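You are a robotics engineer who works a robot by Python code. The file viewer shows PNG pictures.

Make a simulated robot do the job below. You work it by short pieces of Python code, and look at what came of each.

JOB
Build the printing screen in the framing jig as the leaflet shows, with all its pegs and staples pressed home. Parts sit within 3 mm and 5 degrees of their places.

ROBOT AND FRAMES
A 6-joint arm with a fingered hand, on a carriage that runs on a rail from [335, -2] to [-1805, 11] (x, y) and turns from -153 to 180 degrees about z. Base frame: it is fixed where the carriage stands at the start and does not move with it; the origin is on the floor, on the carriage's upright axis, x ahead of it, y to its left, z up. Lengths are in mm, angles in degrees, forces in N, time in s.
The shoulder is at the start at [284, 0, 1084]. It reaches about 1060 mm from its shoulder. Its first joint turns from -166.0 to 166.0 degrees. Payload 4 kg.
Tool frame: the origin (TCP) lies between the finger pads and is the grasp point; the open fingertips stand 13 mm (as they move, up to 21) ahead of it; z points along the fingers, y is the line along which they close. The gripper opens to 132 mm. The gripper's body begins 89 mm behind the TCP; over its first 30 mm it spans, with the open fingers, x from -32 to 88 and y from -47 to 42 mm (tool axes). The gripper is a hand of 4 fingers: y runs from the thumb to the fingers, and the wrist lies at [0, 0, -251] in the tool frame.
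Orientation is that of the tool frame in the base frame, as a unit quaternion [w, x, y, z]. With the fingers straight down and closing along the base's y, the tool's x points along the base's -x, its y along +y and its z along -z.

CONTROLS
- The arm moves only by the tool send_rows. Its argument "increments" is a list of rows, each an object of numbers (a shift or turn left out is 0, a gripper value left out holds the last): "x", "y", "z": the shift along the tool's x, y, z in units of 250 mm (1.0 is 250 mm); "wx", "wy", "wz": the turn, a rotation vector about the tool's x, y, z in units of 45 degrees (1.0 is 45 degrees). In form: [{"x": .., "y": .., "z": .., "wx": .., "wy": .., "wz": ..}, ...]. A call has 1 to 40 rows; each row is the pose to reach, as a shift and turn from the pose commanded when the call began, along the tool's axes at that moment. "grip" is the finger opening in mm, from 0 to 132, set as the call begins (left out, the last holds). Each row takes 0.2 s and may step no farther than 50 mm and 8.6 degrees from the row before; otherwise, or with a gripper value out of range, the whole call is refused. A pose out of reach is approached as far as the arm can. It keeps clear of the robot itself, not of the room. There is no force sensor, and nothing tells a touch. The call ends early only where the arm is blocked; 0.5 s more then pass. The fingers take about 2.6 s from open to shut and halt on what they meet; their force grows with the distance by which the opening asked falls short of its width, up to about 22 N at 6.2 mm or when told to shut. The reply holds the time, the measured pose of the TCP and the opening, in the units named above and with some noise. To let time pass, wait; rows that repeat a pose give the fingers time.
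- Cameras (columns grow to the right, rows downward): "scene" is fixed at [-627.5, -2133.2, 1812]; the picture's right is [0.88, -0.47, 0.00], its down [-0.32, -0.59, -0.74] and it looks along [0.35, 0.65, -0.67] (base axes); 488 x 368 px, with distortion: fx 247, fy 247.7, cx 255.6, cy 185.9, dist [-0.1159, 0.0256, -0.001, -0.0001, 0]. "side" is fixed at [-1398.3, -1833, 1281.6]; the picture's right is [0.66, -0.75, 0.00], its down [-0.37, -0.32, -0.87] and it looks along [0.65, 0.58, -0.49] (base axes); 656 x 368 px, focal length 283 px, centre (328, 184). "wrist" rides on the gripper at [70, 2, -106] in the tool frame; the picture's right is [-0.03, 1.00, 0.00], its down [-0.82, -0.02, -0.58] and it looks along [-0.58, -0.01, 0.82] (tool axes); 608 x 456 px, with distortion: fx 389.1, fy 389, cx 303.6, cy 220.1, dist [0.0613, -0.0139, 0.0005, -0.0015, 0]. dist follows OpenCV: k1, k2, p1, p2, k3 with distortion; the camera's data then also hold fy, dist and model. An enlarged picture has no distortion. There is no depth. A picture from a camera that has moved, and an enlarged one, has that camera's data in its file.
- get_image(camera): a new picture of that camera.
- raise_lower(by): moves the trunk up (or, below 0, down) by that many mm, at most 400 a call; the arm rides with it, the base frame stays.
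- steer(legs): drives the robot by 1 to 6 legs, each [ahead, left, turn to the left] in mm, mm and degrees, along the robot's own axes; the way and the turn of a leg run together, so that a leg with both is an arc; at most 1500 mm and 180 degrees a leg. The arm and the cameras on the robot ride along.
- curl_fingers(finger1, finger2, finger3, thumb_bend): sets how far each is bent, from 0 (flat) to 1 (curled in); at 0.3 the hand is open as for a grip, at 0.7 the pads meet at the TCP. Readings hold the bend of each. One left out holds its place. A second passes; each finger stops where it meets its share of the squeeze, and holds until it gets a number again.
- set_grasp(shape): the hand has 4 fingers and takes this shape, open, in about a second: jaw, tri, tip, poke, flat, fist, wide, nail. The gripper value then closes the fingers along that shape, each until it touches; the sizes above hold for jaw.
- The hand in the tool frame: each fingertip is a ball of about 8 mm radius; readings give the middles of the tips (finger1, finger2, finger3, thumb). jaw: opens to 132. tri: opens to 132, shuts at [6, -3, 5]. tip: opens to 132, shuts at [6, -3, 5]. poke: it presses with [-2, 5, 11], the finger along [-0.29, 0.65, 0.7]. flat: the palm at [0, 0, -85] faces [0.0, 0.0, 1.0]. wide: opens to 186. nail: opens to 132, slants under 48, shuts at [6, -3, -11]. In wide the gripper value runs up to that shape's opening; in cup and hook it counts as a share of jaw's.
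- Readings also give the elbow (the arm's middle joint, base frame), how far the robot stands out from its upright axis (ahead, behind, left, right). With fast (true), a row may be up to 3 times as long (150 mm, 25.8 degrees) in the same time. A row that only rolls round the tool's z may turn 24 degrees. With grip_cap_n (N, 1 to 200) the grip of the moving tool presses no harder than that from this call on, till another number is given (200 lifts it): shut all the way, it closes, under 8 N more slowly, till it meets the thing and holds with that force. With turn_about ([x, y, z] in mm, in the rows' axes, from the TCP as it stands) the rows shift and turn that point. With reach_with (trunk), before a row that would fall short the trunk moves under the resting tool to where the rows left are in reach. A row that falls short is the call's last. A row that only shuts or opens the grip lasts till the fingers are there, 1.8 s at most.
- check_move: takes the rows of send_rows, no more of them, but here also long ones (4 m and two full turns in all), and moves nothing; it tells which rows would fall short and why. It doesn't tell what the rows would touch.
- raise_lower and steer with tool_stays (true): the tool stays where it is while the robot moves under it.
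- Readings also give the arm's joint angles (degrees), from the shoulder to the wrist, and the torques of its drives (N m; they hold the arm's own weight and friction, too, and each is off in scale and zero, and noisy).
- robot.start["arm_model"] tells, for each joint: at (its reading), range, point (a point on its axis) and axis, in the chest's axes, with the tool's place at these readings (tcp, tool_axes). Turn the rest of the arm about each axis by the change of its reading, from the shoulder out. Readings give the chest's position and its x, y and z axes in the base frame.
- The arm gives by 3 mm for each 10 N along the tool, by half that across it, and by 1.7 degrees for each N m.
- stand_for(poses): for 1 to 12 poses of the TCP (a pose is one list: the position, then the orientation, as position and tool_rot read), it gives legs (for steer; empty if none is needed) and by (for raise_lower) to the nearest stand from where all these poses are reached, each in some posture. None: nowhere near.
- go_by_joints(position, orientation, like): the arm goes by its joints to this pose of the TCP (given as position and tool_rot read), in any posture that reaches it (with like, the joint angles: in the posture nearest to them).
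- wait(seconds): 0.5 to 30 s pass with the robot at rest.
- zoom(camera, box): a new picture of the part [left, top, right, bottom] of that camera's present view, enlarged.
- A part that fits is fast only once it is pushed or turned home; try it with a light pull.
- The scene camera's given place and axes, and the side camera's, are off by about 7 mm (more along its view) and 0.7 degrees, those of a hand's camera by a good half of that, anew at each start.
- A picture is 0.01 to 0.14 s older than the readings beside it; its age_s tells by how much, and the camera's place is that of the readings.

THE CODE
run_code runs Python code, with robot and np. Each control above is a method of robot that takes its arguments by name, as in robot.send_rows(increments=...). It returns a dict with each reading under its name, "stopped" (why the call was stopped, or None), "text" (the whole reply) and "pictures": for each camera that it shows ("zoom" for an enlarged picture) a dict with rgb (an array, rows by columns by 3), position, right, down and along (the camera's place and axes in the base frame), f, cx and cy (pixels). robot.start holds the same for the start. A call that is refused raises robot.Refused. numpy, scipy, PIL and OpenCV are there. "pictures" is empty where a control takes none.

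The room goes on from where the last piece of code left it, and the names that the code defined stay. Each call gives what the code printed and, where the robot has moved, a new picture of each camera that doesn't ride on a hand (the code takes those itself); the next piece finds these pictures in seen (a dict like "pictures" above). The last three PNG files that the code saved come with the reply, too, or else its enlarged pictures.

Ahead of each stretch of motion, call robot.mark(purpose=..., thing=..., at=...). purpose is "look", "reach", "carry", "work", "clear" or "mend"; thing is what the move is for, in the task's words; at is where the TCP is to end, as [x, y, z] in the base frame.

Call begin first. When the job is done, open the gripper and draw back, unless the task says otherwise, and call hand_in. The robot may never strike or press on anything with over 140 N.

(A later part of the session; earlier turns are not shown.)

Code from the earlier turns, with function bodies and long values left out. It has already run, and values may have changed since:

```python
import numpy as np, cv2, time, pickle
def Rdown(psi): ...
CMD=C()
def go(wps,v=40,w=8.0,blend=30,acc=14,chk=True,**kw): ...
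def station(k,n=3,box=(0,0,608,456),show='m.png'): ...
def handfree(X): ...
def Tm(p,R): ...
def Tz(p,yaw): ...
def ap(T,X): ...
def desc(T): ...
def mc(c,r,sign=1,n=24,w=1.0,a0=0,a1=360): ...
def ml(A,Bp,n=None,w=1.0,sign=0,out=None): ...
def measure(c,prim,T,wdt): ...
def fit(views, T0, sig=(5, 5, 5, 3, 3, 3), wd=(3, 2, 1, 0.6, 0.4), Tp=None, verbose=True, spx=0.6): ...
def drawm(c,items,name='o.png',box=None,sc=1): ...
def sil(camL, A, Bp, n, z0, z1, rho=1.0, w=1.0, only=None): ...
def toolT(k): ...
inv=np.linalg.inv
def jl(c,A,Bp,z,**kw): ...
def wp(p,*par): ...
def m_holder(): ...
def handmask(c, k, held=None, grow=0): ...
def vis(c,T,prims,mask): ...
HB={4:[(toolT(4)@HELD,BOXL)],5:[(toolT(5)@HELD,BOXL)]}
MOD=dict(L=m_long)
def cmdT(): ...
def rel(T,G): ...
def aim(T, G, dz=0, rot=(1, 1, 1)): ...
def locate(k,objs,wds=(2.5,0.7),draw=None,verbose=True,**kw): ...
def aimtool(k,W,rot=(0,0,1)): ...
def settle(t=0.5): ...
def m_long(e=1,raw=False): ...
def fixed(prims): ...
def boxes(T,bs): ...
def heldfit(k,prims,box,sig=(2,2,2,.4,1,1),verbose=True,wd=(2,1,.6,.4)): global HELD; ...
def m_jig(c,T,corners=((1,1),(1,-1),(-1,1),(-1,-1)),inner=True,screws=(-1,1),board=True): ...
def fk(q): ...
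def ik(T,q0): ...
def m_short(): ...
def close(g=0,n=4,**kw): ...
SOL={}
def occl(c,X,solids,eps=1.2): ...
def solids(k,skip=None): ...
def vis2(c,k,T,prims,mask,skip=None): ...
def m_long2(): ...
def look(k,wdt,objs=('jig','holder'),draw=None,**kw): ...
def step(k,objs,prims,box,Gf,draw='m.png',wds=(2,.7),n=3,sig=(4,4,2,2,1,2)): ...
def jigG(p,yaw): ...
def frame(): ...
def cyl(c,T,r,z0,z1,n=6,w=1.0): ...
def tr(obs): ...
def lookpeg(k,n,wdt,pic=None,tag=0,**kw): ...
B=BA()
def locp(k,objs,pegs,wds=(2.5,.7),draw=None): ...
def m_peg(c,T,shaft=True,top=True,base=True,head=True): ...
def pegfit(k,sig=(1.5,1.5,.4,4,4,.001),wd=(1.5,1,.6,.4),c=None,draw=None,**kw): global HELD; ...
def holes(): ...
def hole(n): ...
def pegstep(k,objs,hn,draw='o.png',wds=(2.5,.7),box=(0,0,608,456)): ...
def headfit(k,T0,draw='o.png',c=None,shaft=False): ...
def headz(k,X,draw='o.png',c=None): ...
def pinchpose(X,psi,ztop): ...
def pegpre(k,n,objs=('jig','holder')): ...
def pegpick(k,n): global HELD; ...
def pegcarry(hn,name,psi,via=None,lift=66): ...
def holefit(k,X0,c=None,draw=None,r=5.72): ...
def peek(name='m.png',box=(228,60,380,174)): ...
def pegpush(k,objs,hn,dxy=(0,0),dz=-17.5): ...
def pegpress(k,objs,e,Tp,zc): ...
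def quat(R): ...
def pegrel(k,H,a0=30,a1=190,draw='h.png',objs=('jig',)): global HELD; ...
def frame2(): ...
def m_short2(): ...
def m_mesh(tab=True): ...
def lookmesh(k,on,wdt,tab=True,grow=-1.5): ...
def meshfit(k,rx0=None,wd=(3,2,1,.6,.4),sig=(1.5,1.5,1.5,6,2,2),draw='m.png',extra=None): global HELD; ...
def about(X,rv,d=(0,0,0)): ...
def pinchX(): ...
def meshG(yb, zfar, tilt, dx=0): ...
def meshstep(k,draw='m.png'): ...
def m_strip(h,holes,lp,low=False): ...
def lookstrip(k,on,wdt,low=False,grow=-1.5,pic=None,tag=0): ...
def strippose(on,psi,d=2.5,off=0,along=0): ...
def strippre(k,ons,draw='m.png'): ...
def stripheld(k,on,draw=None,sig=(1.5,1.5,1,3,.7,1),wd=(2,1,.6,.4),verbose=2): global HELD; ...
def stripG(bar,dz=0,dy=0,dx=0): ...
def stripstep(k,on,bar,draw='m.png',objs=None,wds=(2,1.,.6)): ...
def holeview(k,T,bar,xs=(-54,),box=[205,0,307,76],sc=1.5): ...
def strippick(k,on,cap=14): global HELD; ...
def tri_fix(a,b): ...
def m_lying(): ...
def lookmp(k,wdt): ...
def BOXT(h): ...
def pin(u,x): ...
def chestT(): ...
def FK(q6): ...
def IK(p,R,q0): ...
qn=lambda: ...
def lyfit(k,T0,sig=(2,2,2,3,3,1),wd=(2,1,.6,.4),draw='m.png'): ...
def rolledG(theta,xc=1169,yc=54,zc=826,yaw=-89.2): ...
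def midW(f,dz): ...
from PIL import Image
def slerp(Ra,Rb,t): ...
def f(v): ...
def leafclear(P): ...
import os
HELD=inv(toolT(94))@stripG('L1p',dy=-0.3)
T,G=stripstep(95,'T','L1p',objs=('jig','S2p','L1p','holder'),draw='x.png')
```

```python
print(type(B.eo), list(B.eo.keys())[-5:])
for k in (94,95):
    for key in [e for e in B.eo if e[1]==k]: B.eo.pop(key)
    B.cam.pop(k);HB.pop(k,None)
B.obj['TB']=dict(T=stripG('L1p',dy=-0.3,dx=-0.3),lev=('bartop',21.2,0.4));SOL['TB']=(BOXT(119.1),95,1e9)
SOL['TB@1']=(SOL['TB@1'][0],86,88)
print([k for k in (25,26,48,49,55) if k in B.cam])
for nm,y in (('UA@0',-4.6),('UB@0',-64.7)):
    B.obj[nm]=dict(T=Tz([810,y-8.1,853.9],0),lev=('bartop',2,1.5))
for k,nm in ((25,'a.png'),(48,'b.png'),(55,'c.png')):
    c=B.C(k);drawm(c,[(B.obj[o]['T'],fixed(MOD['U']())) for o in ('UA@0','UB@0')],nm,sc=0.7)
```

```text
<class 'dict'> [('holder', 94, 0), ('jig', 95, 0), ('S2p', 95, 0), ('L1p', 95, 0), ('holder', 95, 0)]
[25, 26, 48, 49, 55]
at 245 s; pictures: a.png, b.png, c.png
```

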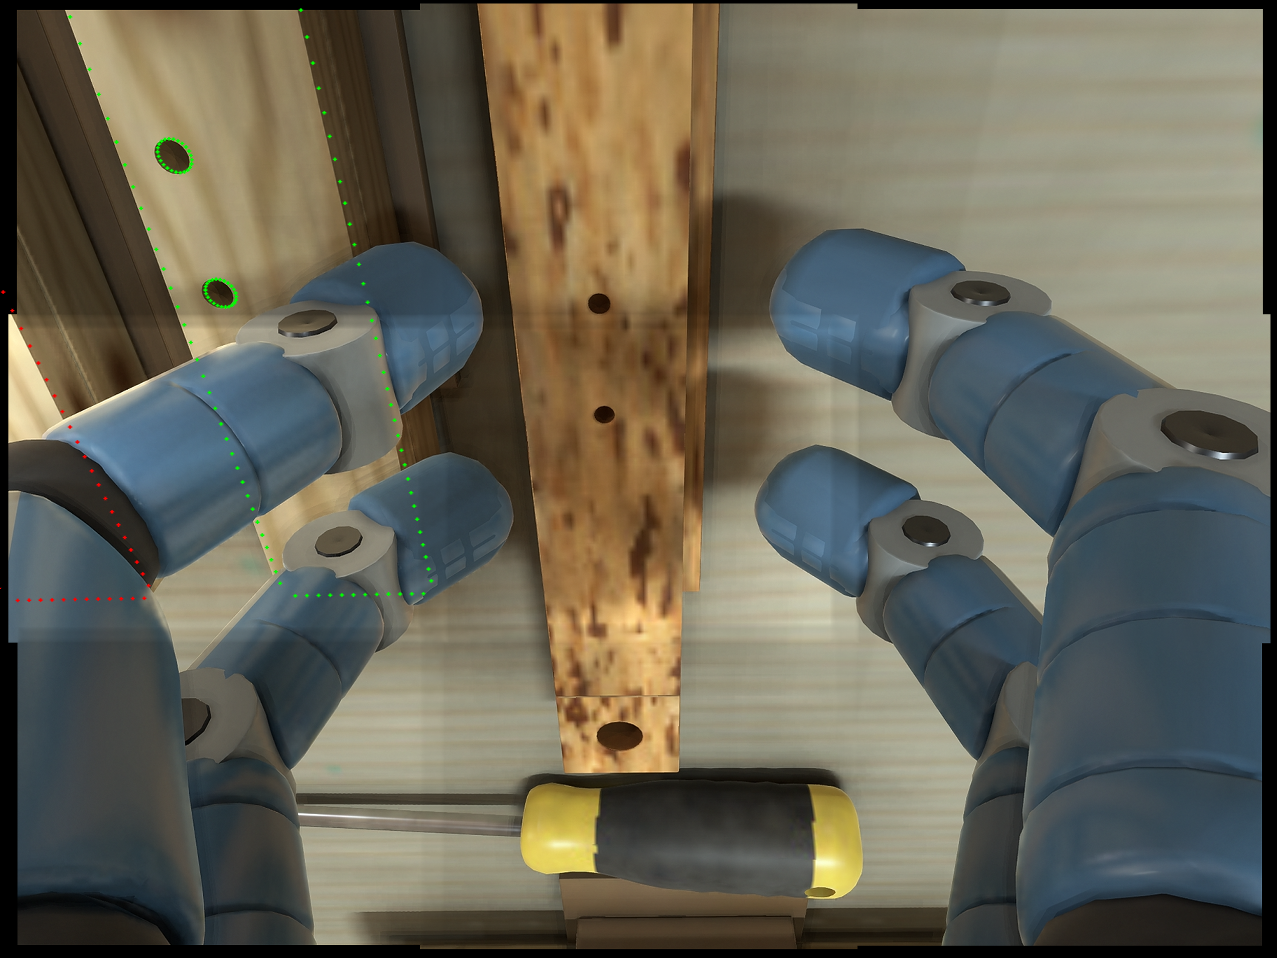

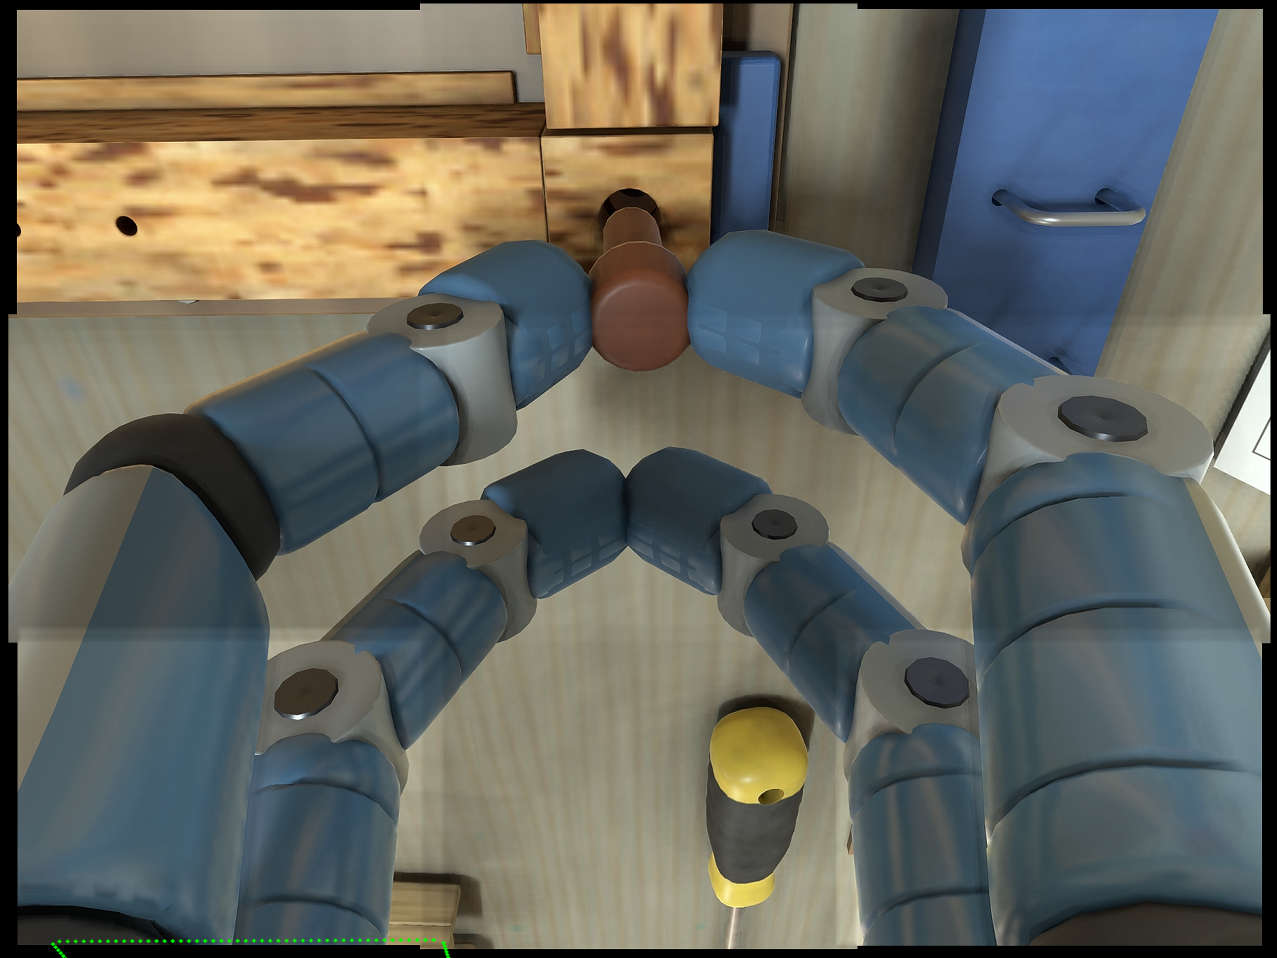

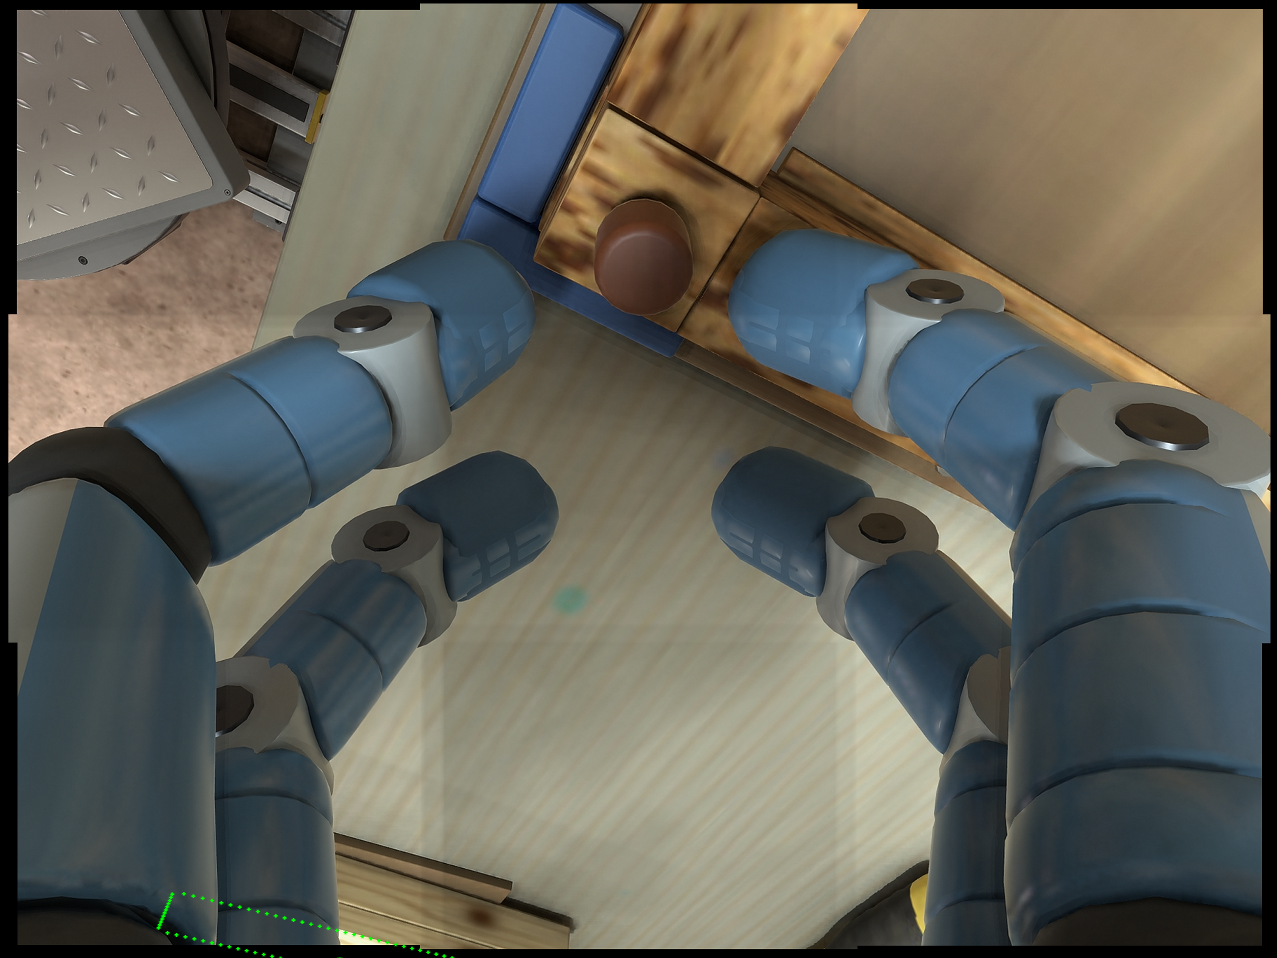

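```python
print(SOL['Mp'][0]); print(desc(B.obj['Mp']['T'])); print(desc(frame2()))
print(BOXT(79.5))
c=B.C(91);Image.fromarray(c.rgb[700:1200,100:800].astype(np.uint8)).save('a.png')
for k in (65,66,67):
    if k in B.cam: print(k,np.round(B.cam[k]['p']))
Image.fromarray(B.C(66).rgb.astype(np.uint8)).resize((1216,912)).save('b.png')
```

```text
[((-89.3, 0, -10), (89.3, 238, 0)), ((-12, 17, 0), (12, 21.3, 29.6)), ((-12, 216.7, 0), (12, 221, 29.6))]
p [868.3  323.05 845.42] rpy [-0.   -0.   -0.27]
frame p [868.29 439.62 863.89] rpy [ 0.    0.   -0.42] -0.5027463020409356 -0.33234991954900295
L1p off [ 0.58 -0.05 -0.02] deg [0.   0.   0.09] p [973.87 438.8  863.87] rpy [ 0.   -0.   89.67]
L2p off [-0.62  0.27 -0.03] deg [-0.01 -0.    0.13] p [762.67 440.65 863.86] rpy [  0.    -0.01 -90.29]
S1p off [-0.18  0.12  0.11] deg [-0.   -0.   -0.06] p [869.1  574.73 864.  ] rpy [  0.     0.   179.52]
S2p off [ 0.22 -0.34 -0.06] deg [ 0.02 -0.   -0.07] p [867.53 304.28 863.83] rpy [ 0.02  0.   -0.49]
p [868.29 439.62 863.89] rpy [ 0.    0.   -0.42]
[((-79.5, -8, -9), (79.5, 24.2, 0)), ((-79.5, 16.5, -28), (79.5, 24.2, 0))]
65 [821. 325. 998.]
66 [820. 344. 978.]
67 [1096.  134.  978.]
at 245 s; pictures: a.png, b.png
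```

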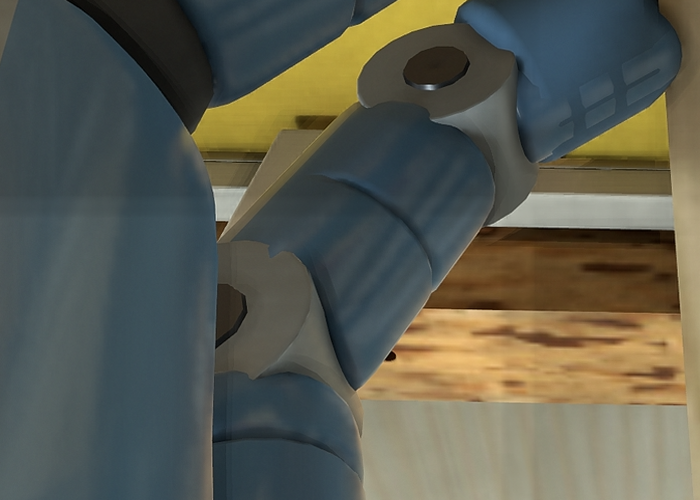

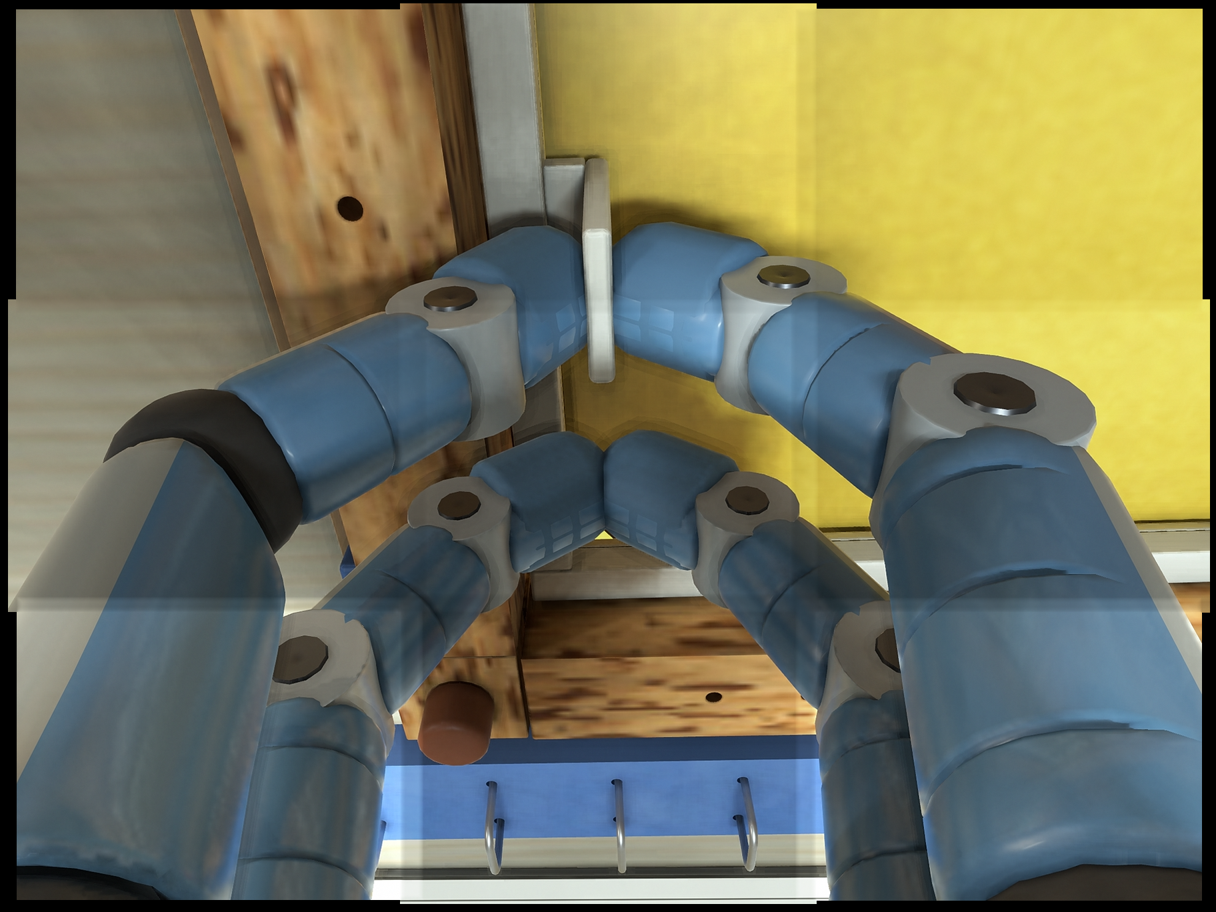

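```python
SOL['UA@0']=(BOXT(79.5),0,1e9);SOL['UB@0']=(BOXT(79.5),0,1e9)
for wdt in (3,1,.6):
    its=[lookstrip(k,'UA@0',wdt)[1] for k in (25,26)];B.solve(it=5,verbose=False)
print(desc(B.obj['UA@0']['T']))
pg,Rg=strippose('UA@0',0,d=0,along=43)
robot.mark(purpose="reach",thing="first short strip",at=[float(x) for x in np.round(pg+[0,0,24])])
wps=[(CMD.p+[0,0,32],CMD.R),(np.array([905,180,925.]),Rdown(-35)),(pg+[0,8,45],Rg),(pg+[0,0,24],Rg)]
r=go(wps,v=42,w=8,blend=20)
strippre(96,['UA@0','UB@0'])
```

```text
p [809.4  -13.44 853.55] rpy [-0.    0.   -0.35]
t 248.1 cmd [852.5  -5.6 882.1] yaw -0.00 | dp [-3.4  1.9  2.2] dr [ 0.   -0.11 -0.23] | w 38.3 stopped None chest [456.3, 192.3, 1085.2] 
   tips [[17.5, 27.1, 5.7], [-17.4, 26.7, 5.7], [-17.6, -27.3, 6.0], [17.6, -27.0, 5.1]] 
   q [69.7, 26.6, 0.0, 124.7, -0.2, 28.7, -116.2] tau [-1.43, -18.61, 0.17, -5.0, -0.09, 0.01, 0.08]
cam in cmd tool [  70.65    2.3  -108.45] [ 0.1  -0.03  0.14]
96 -rep [-0.56  0.28  0.26] [0.   0.01 0.03] -read [ 1.88 -1.14  0.39]  tool-cmd [-1.47  0.76  2.54] [-0.1  -0.02 -0.11]
('UA@0', 96, 0) [(17, 0.1), (10, -0.6), (5, -2.2), (11, -2.1), (8, -0.4)]
('UB@0', 96, 0) [(24, -0.3), (24, -0.3), (14, 0.0), (13, -0.1)]
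['p [809.22 -13.36 853.35] rpy [-0.    0.   -0.54]', 'p [809.88 -72.3  854.03] rpy [ 0.    0.   -0.26]'] 
in tool p [41.69 -0.45 31.32] rpy [-179.9    -0.02 -179.58]
at 248 s; pictures: scene, side, m.png
```

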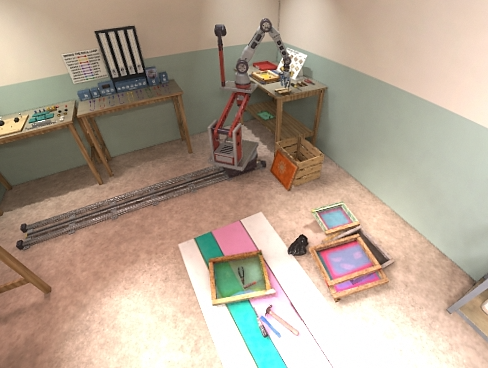

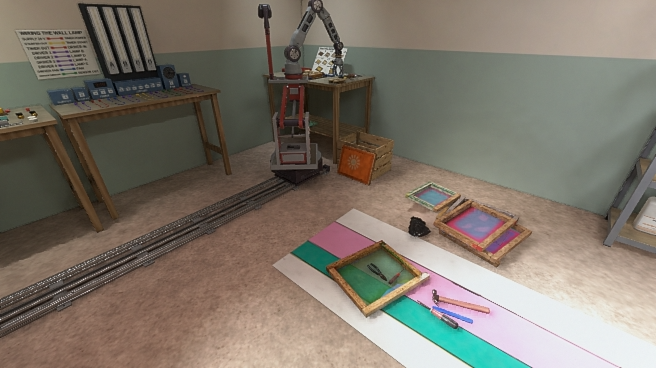

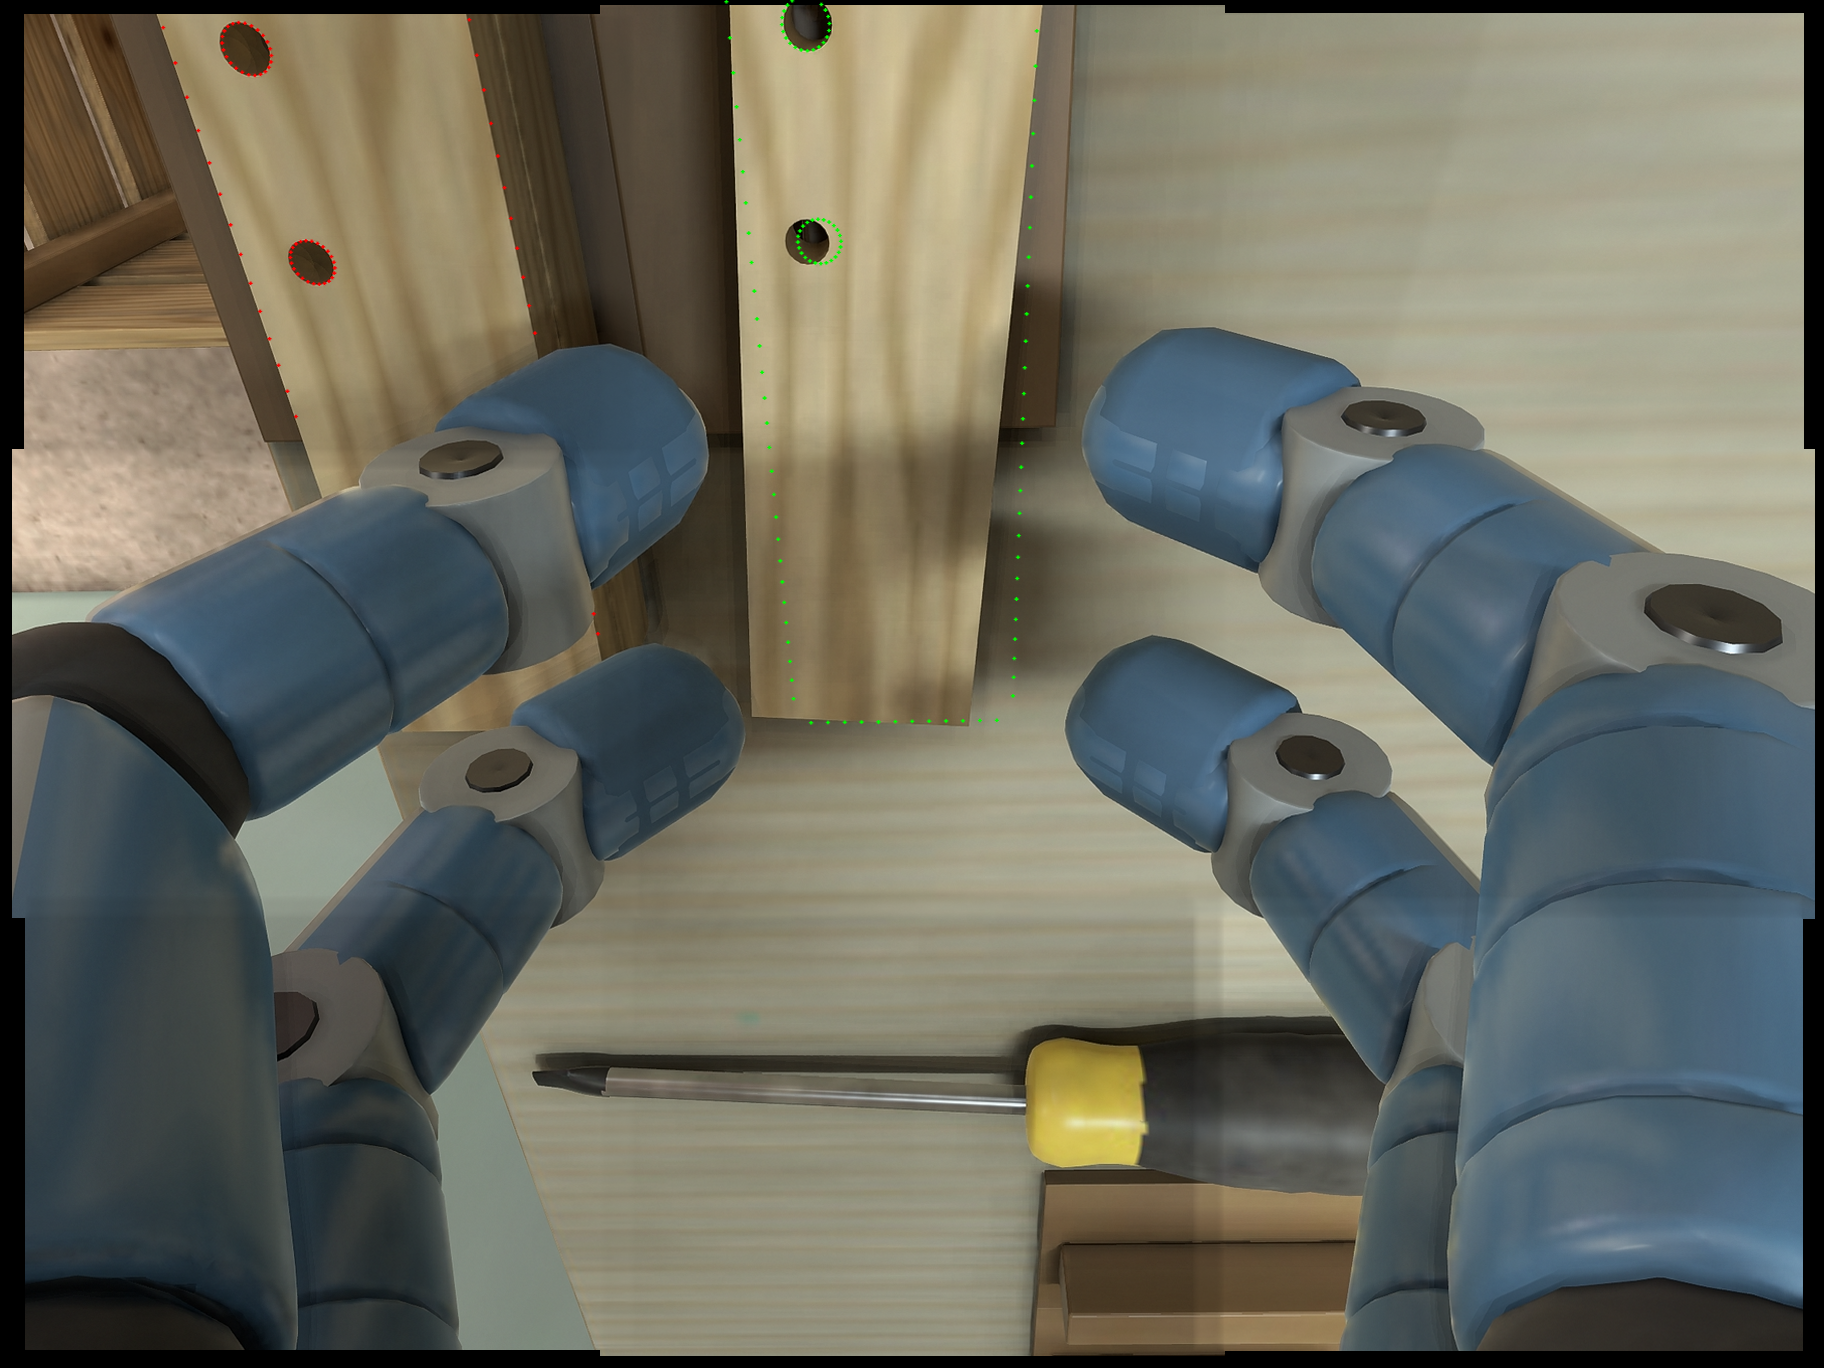

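```python
B.eo.pop(('UA@0',96,0))
B.obj['UA@1']=dict(T=Tz([809.3,-12.4,853.6],-4.7),lev=('bartop',2,1.5))
SOL['UA@0']=(BOXT(79.5),0,26);SOL['UA@1']=(BOXT(79.5),27,1e9)
for wdt in (3,2,.7,.5):
    its=[lookstrip(96,on,wdt)[1] for on in ('UA@1','UB@0')];B.solve(it=7,verbose=False)
drawm(B.C(96),its,'m.png',sc=.7);B.show([96]);B.eshow([96])
print([desc(B.obj[on]['T']) for on in ('UA@1','UB@0')],'\nin tool',desc(inv(toolT(96))@B.obj['UA@1']['T']@Tz([0,8.1,0],0)))
```

```text
96 -rep [-0.93  0.55 -0.02] [0.01 0.01 0.01] -read [ 1.5  -0.89  0.1 ]  tool-cmd [-1.85  1.01  2.26] [-0.09 -0.02 -0.14]
('UB@0', 96, 0) [(24, -0.3), (24, -0.3), (14, 0.0), (13, -0.1)]
('UA@1', 96, 0) [(17, -0.1), (24, -0.2), (19, 0.0), (28, -0.0), (11, 0.0)]
['p [808.74 -13.7  853.7 ] rpy [-0.    0.   -4.65]', 'p [809.47 -72.03 853.73] rpy [ 0.    0.   -0.28]'] 
in tool p [41.21 -1.09 30.7 ] rpy [-179.91   -0.02 -175.48]
at 248 s; pictures: m.png
```

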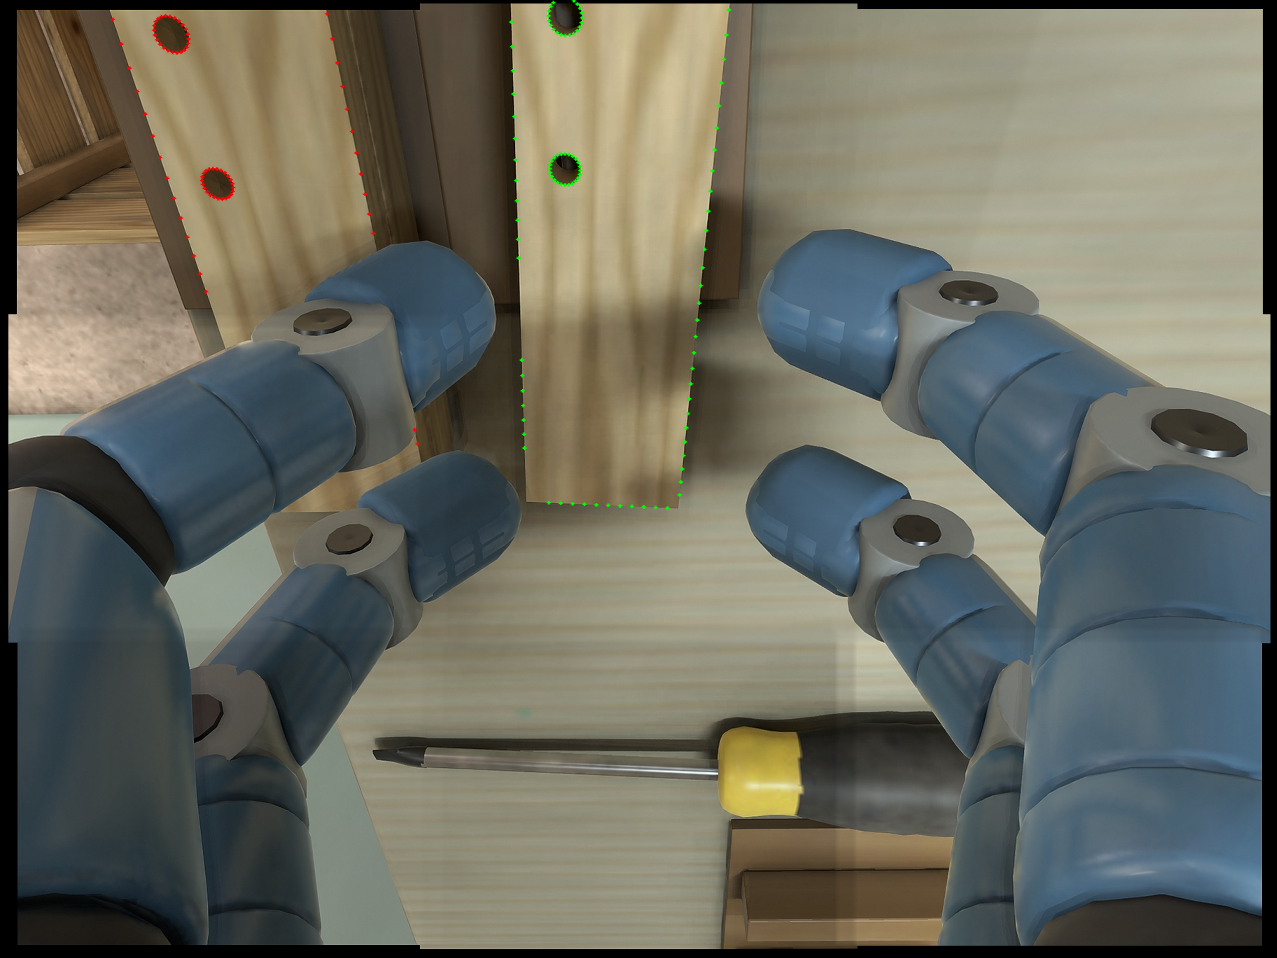

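```python
pg,Rg=strippose('UA@1',-4.6,d=4.6-0.7,along=-43,off=0.3)   # true TCP target
off=toolT(96)[:3,3]-CMD.p;print(pg,off)
pt=pg-off*[1,.5,.8]
robot.mark(purpose="reach",thing="first short strip",at=[float(x) for x in np.round(pt)])
r=go([(pt+[0,0,24],Rg),(pt,Rg)],v=24,w=4,blend=8,acc=8)
strippre(97,['UA@1','UB@0'])
```

```text
[766.56  -1.84 854.4 ] [-1.85  1.01  2.26]
t 250.0 cmd [768.4  -2.3 852.6] yaw -4.60 | dp [-2.4  1.1 -0.5] dr [ 0.11 -0.23  0.13] | w 38.3 stopped None chest [456.3, 192.3, 1085.2] 
   tips [[17.5, 27.1, 5.7], [-17.4, 26.7, 5.7], [-17.6, -27.3, 6.0], [17.6, -27.0, 5.1]] 
   q [75.4, 25.2, 0.0, 137.8, 0.7, 16.8, -118.3] tau [-0.79, -15.62, 0.16, -3.69, 0.04, 0.01, 0.04]
cam in cmd tool [  73.32    2.07 -104.91] [-0.09 -0.3   0.  ]
97 -rep [0.2  0.07 0.38] [-0.01  0.01  0.06] -read [-0.39 -0.03 -0.07]  tool-cmd [-2.81  1.11 -0.56] [ 0.06 -0.3   0.06]
('UA@1', 97, 0) [(24, -0.1), (24, -0.1), (37, 0.1), (38, -0.1), (12, 0.0), (12, 0.1)]
('UB@0', 97, 0) [(9, 0.1), (25, 0.0), (12, 0.1), (12, 0.0)]
['p [808.79 -13.71 853.51] rpy [-0.    0.   -4.74]', 'p [809.45 -72.07 853.5 ] rpy [-0.   -0.   -0.38]'] 
in tool p [-44.07  -0.92  -1.25] rpy [ 179.91   -0.29 -179.8 ]
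at 250 s; pictures: scene, side, m.png
```

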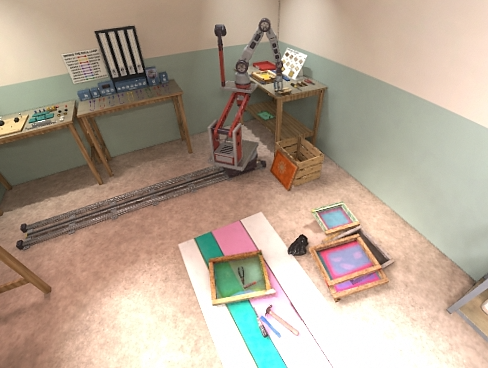

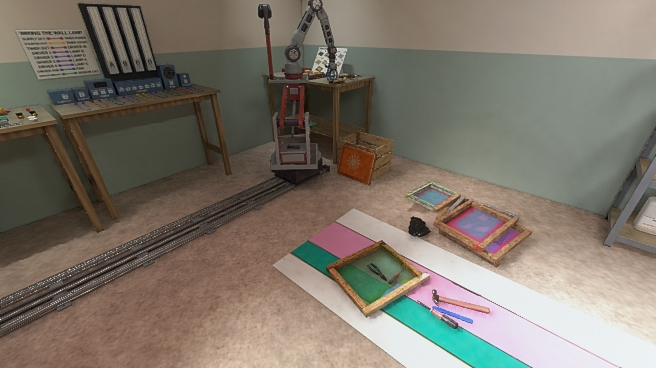

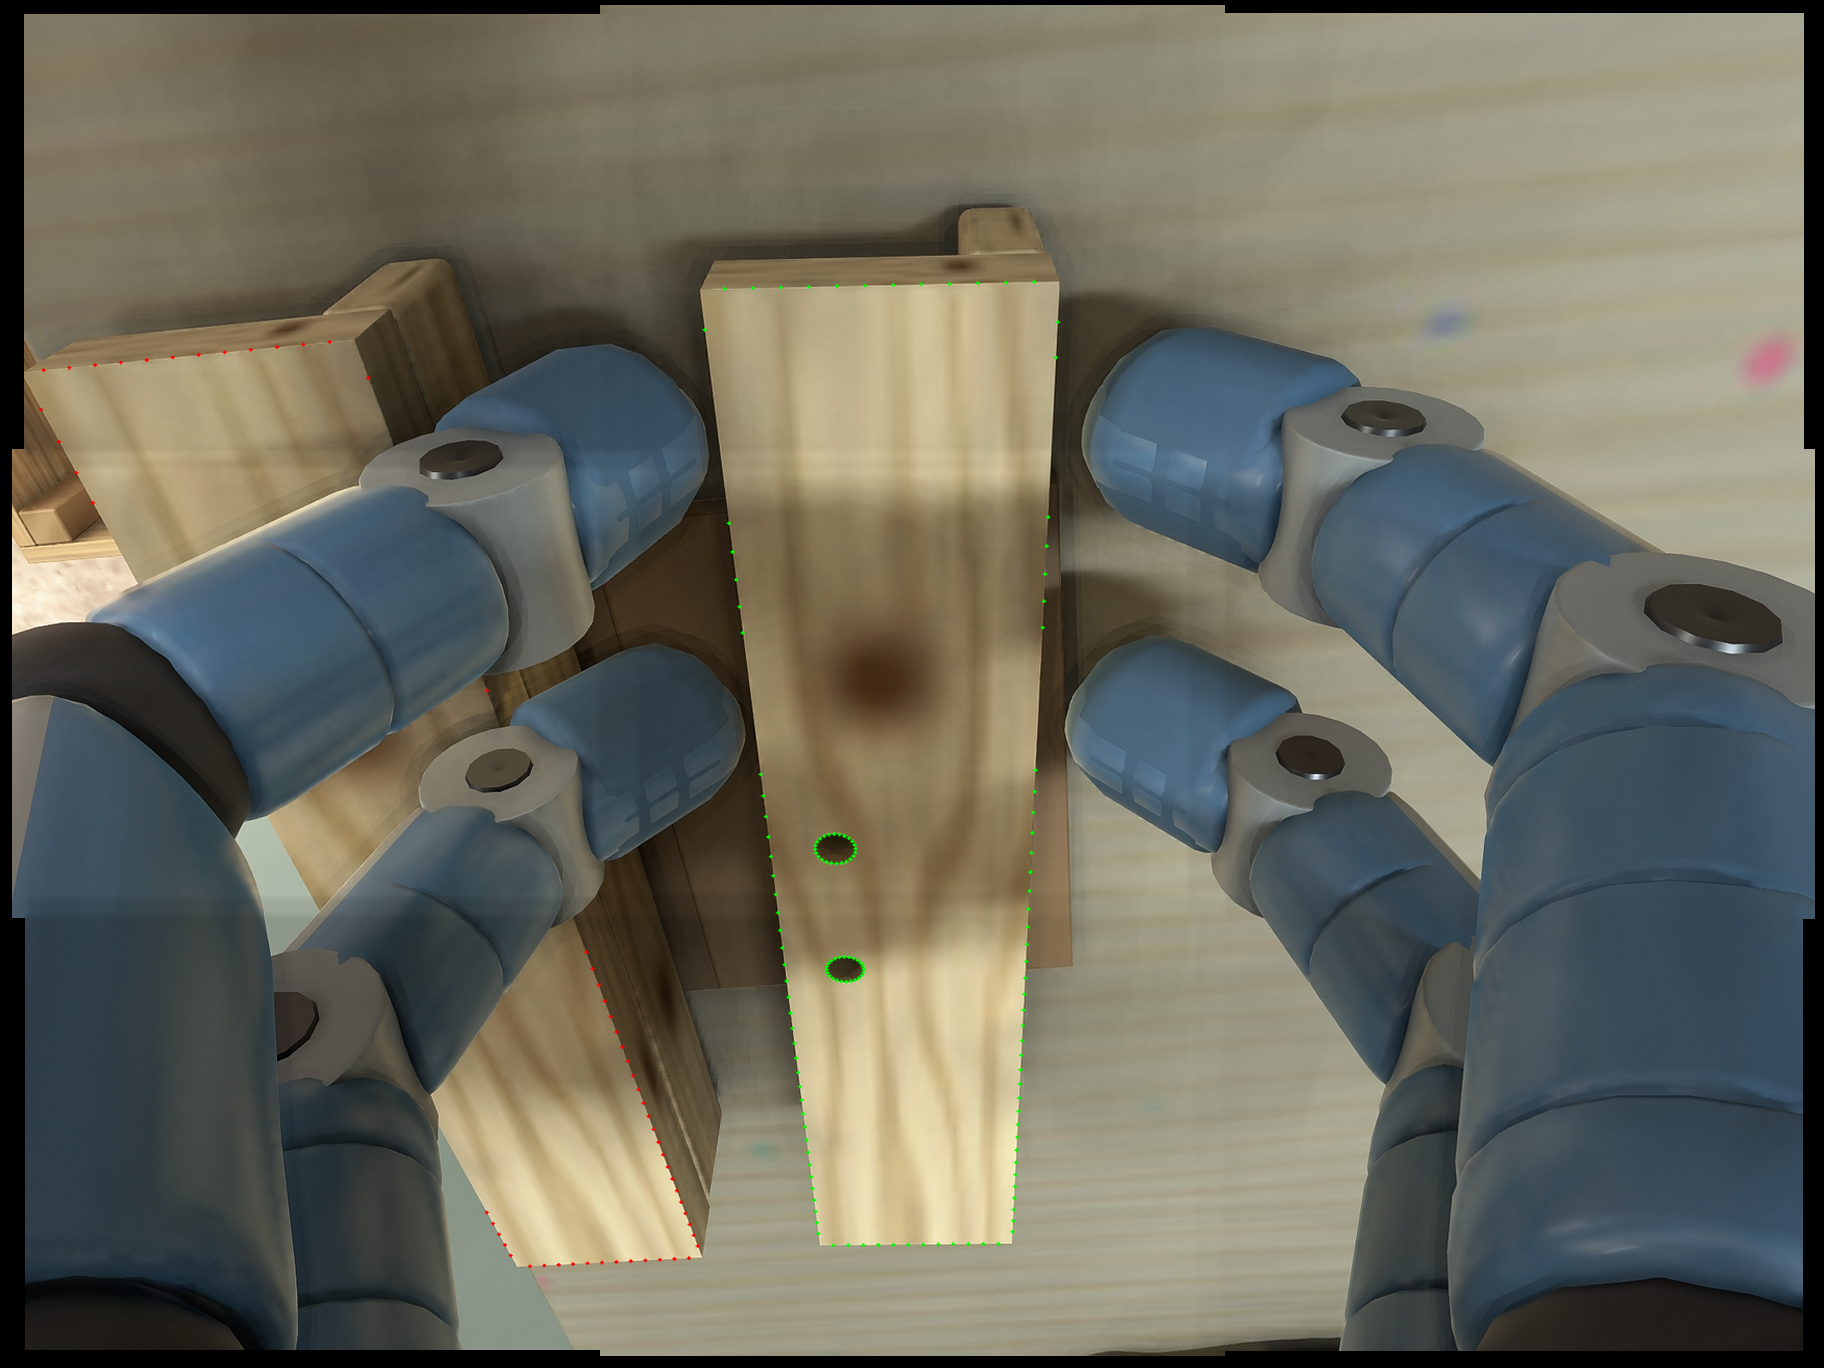

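```python
r=go([(CMD.p+[0,-0.4,1.2],CMD.R)],v=4,w=3,acc=4)
strippre(98,['UA@1','UB@0'],draw='x.png');os.remove('x.png')
zz=(inv(toolT(98))@B.obj['UA@1']['T']@Tz([-43,8.1,0],0))[2,3];print(zz)
if zz<1.3: T=strippick(99,'UA@1',cap=14)
```

```text
t 250.6 cmd [768.4  -2.7 853.8] yaw -4.60 | dp [-1.9  0.9  0.9] dr [-0.01 -0.34  0.13] | w 38.3 stopped None chest [456.3, 192.4, 1085.2] 
   tips [[17.5, 27.1, 5.7], [-17.4, 26.7, 5.7], [-17.6, -27.3, 6.0], [17.6, -27.0, 5.1]] 
   q [75.3, 25.0, 0.0, 137.6, 0.6, 17.1, -118.2] tau [-1.43, -16.37, 0.18, -4.12, -0.08, 0.19, 0.12]
cam in cmd tool [  71.62    2.21 -105.51] [-0.11 -0.27 -0.12]
98 -rep [-0.26 -0.02  0.23] [-0.01 -0.03 -0.04] -read [ 0.38  0.14 -1.  ]  tool-cmd [-1.53  1.08 -0.1 ] [ 0.07 -0.31  0.09]
('UA@1', 98, 0) [(24, -0.1), (24, -0.2), (37, 0.0), (38, -0.1), (12, 0.0), (12, 0.1)]
('UB@0', 98, 0) [(12, 0.1), (26, 0.0), (12, 0.0), (12, 0.1)]
['p [808.8  -13.71 853.62] rpy [-0.    0.01 -4.71]', 'p [809.49 -72.08 853.58] rpy [ 0.   -0.   -0.34]'] 
in tool p [-42.76  -0.61   0.3 ] rpy [ 179.9    -0.31 -179.8 ]
0.07008688999732268
t 252.2 cmd [768.4  -2.7 853.8] yaw -4.60 | dp [-2.   0.9  0.7] dr [-0.01 -0.23  0.13] | w 28.3 stopped None chest [456.3, 192.4, 1085.1] 
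   tips [[17.8, 22.2, 4.9], [-18.3, 20.9, 4.5], [-17.2, -21.2, 5.3], [18.1, -20.7, 5.1]] 
   q [75.3, 25.0, 0.0, 137.6, 0.6, 17.1, -118.2] tau [-0.85, -16.04, 0.15, -4.21, -0.02, 0.09, 0.07]
cam in cmd tool [  71.63    2.31 -105.41] [-0.12 -0.23 -0.13]
p [809.48  -5.23 854.14] rpy [ 0.19  0.25 -5.04] | n 139 med px 0.11 inl 1.00 sd [0.06 0.02 0.09 0.29 0.06 0.03]
   per prim [(24, -0.2), (24, -0.2), (33, 0.1), (34, -0.1), (12, 0.0), (12, 0.1)]
p [808.77 -13.3  854.12] rpy [ 0.19  0.25 -5.04] held p [-42.75  -0.21  -0.22] rpy [-179.91   -0.55 -179.48]
at 252 s; pictures: scene, side, m.png
```

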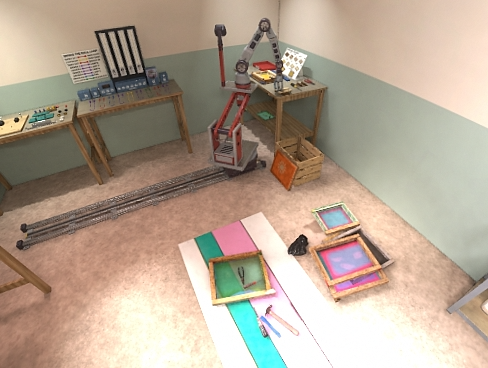

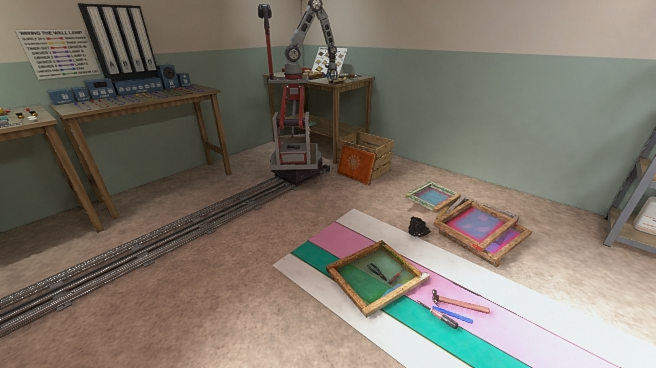

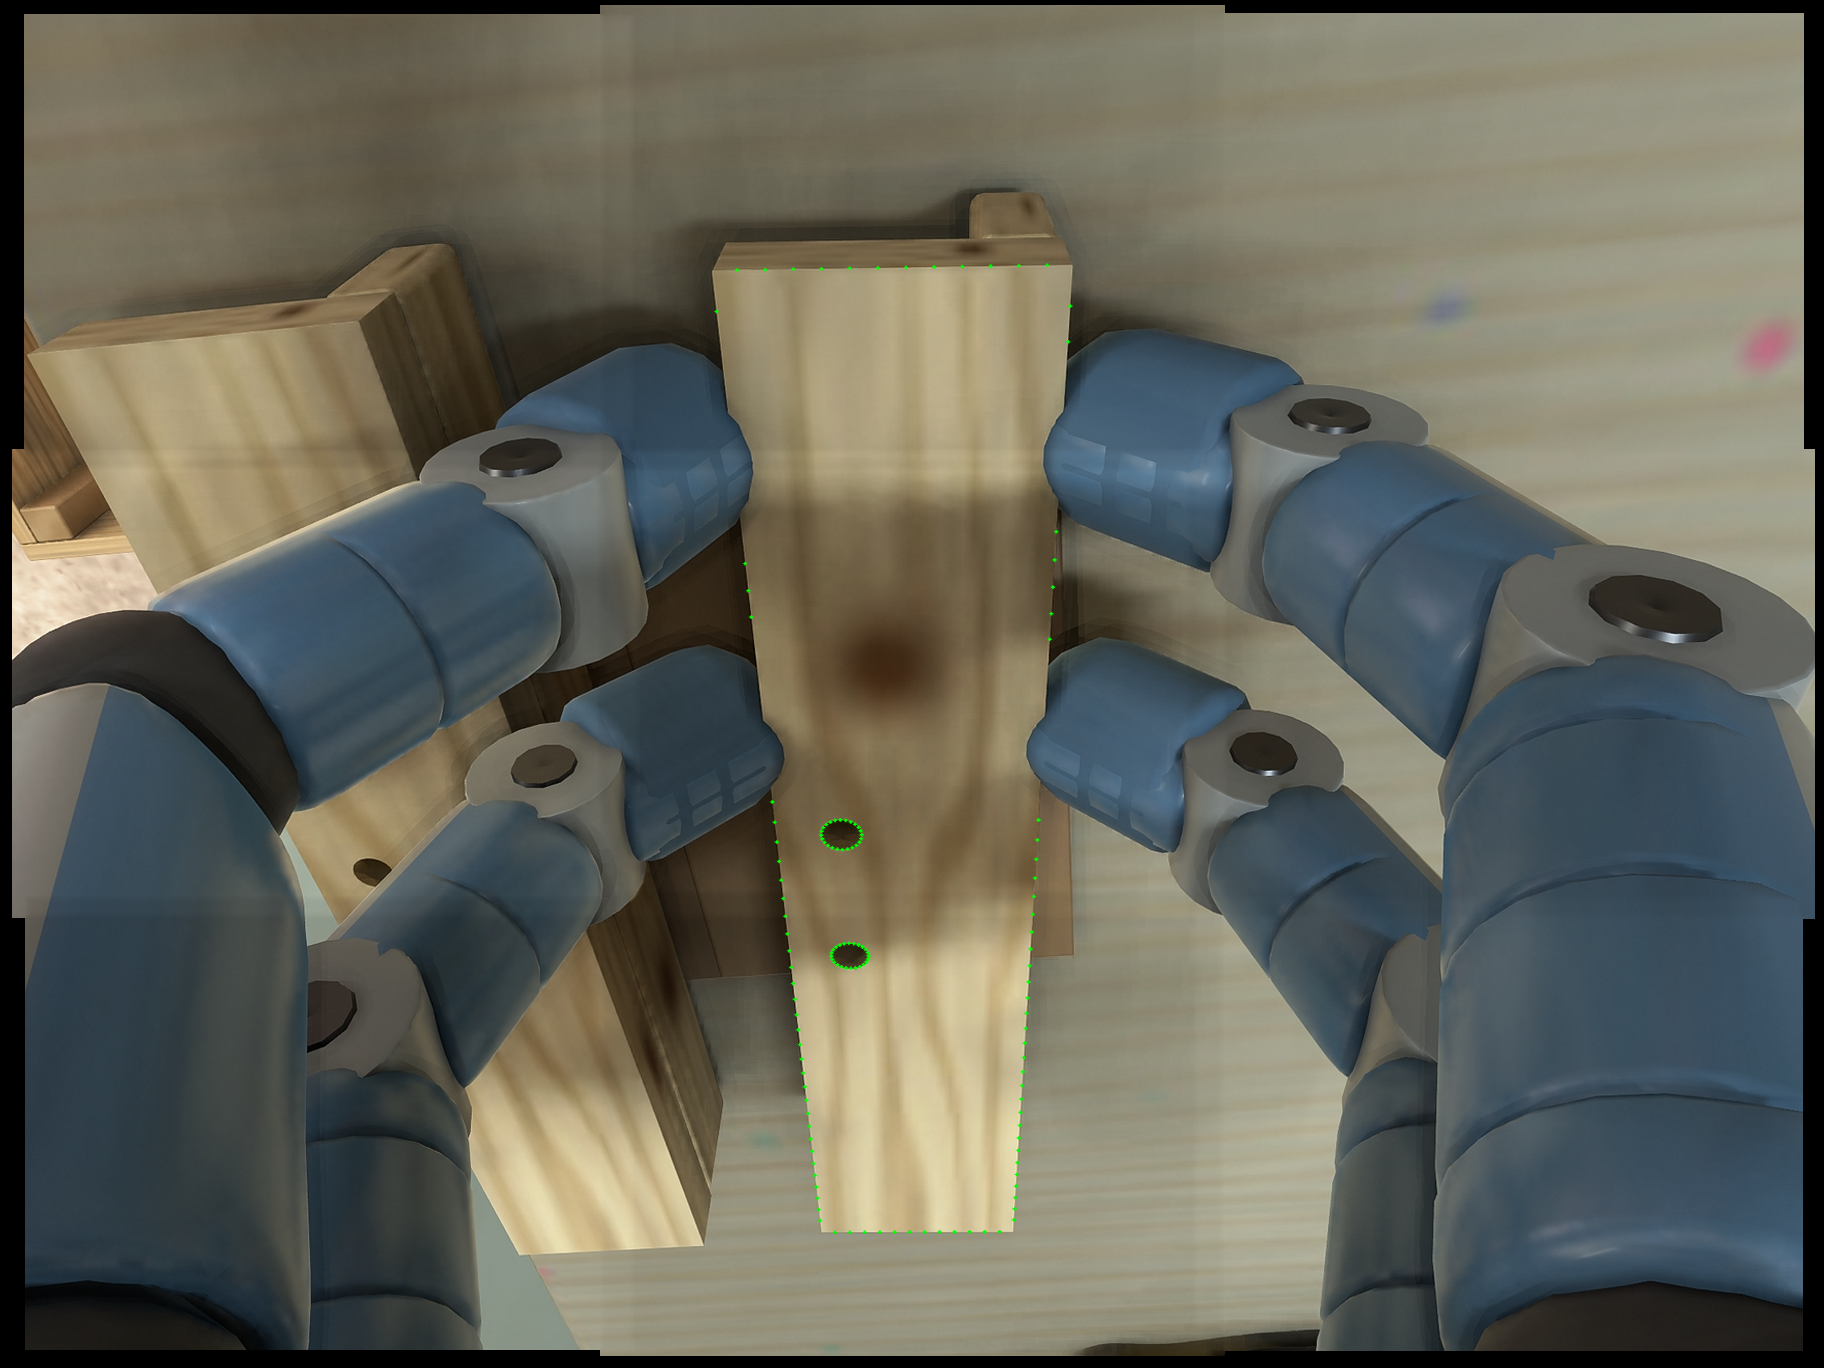

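```python
G=stripG('S2p',dz=34,dy=1.5)
Tt=G@inv(HELD)
robot.mark(purpose="carry",thing="first short strip",at=[float(x) for x in np.round(Tt[:3,3])])
r=go([(CMD.p+[0,1.5,32],CMD.R)],v=14,w=4,acc=6)
s=station(100,show=None);B.add_station(100,s)
T=stripheld(100,'U',wd=(6,4,3,2,1,.6,.4),draw='m.png');print('held',desc(HELD@Tz([0,8.1,0],0)));B.cam.pop(100)
Tt=G@inv(HELD);print(desc(Tt))
```

```text
t 253.6 cmd [768.4  -1.2 885.8] yaw -4.60 | dp [-3.1  3.  -1.1] dr [-0.01 -0.23  0.13] | w 28.3 stopped None chest [456.4, 192.3, 1085.1] 
   tips [[17.8, 22.2, 4.9], [-18.3, 20.9, 4.5], [-17.2, -21.2, 5.3], [18.1, -20.7, 5.1]] 
   q [75.0, 20.1, 0.0, 137.4, 0.4, 22.2, -117.7] tau [-0.6, -14.44, 0.09, -4.72, 0.02, 0.15, 0.03]
cam in cmd tool [  72.33    3.45 -105.71] [-0.1  -0.22 -0.09]
p [808.99  -2.39 885.96] rpy [ 0.15  0.33 -5.03] | n 140 med px 0.12 inl 1.00 sd [0.06 0.02 0.09 0.29 0.06 0.03]
   per prim [(24, -0.1), (24, -0.2), (34, 0.1), (34, -0.1), (12, 0.1), (12, 0.1)]
held p [-42.75  -0.2   -0.22] rpy [-179.95   -0.56 -179.48]
p [824.86 314.07 906.23] rpy [-179.97    0.56 -179.97]
at 254 s; pictures: scene, side, m.png
```

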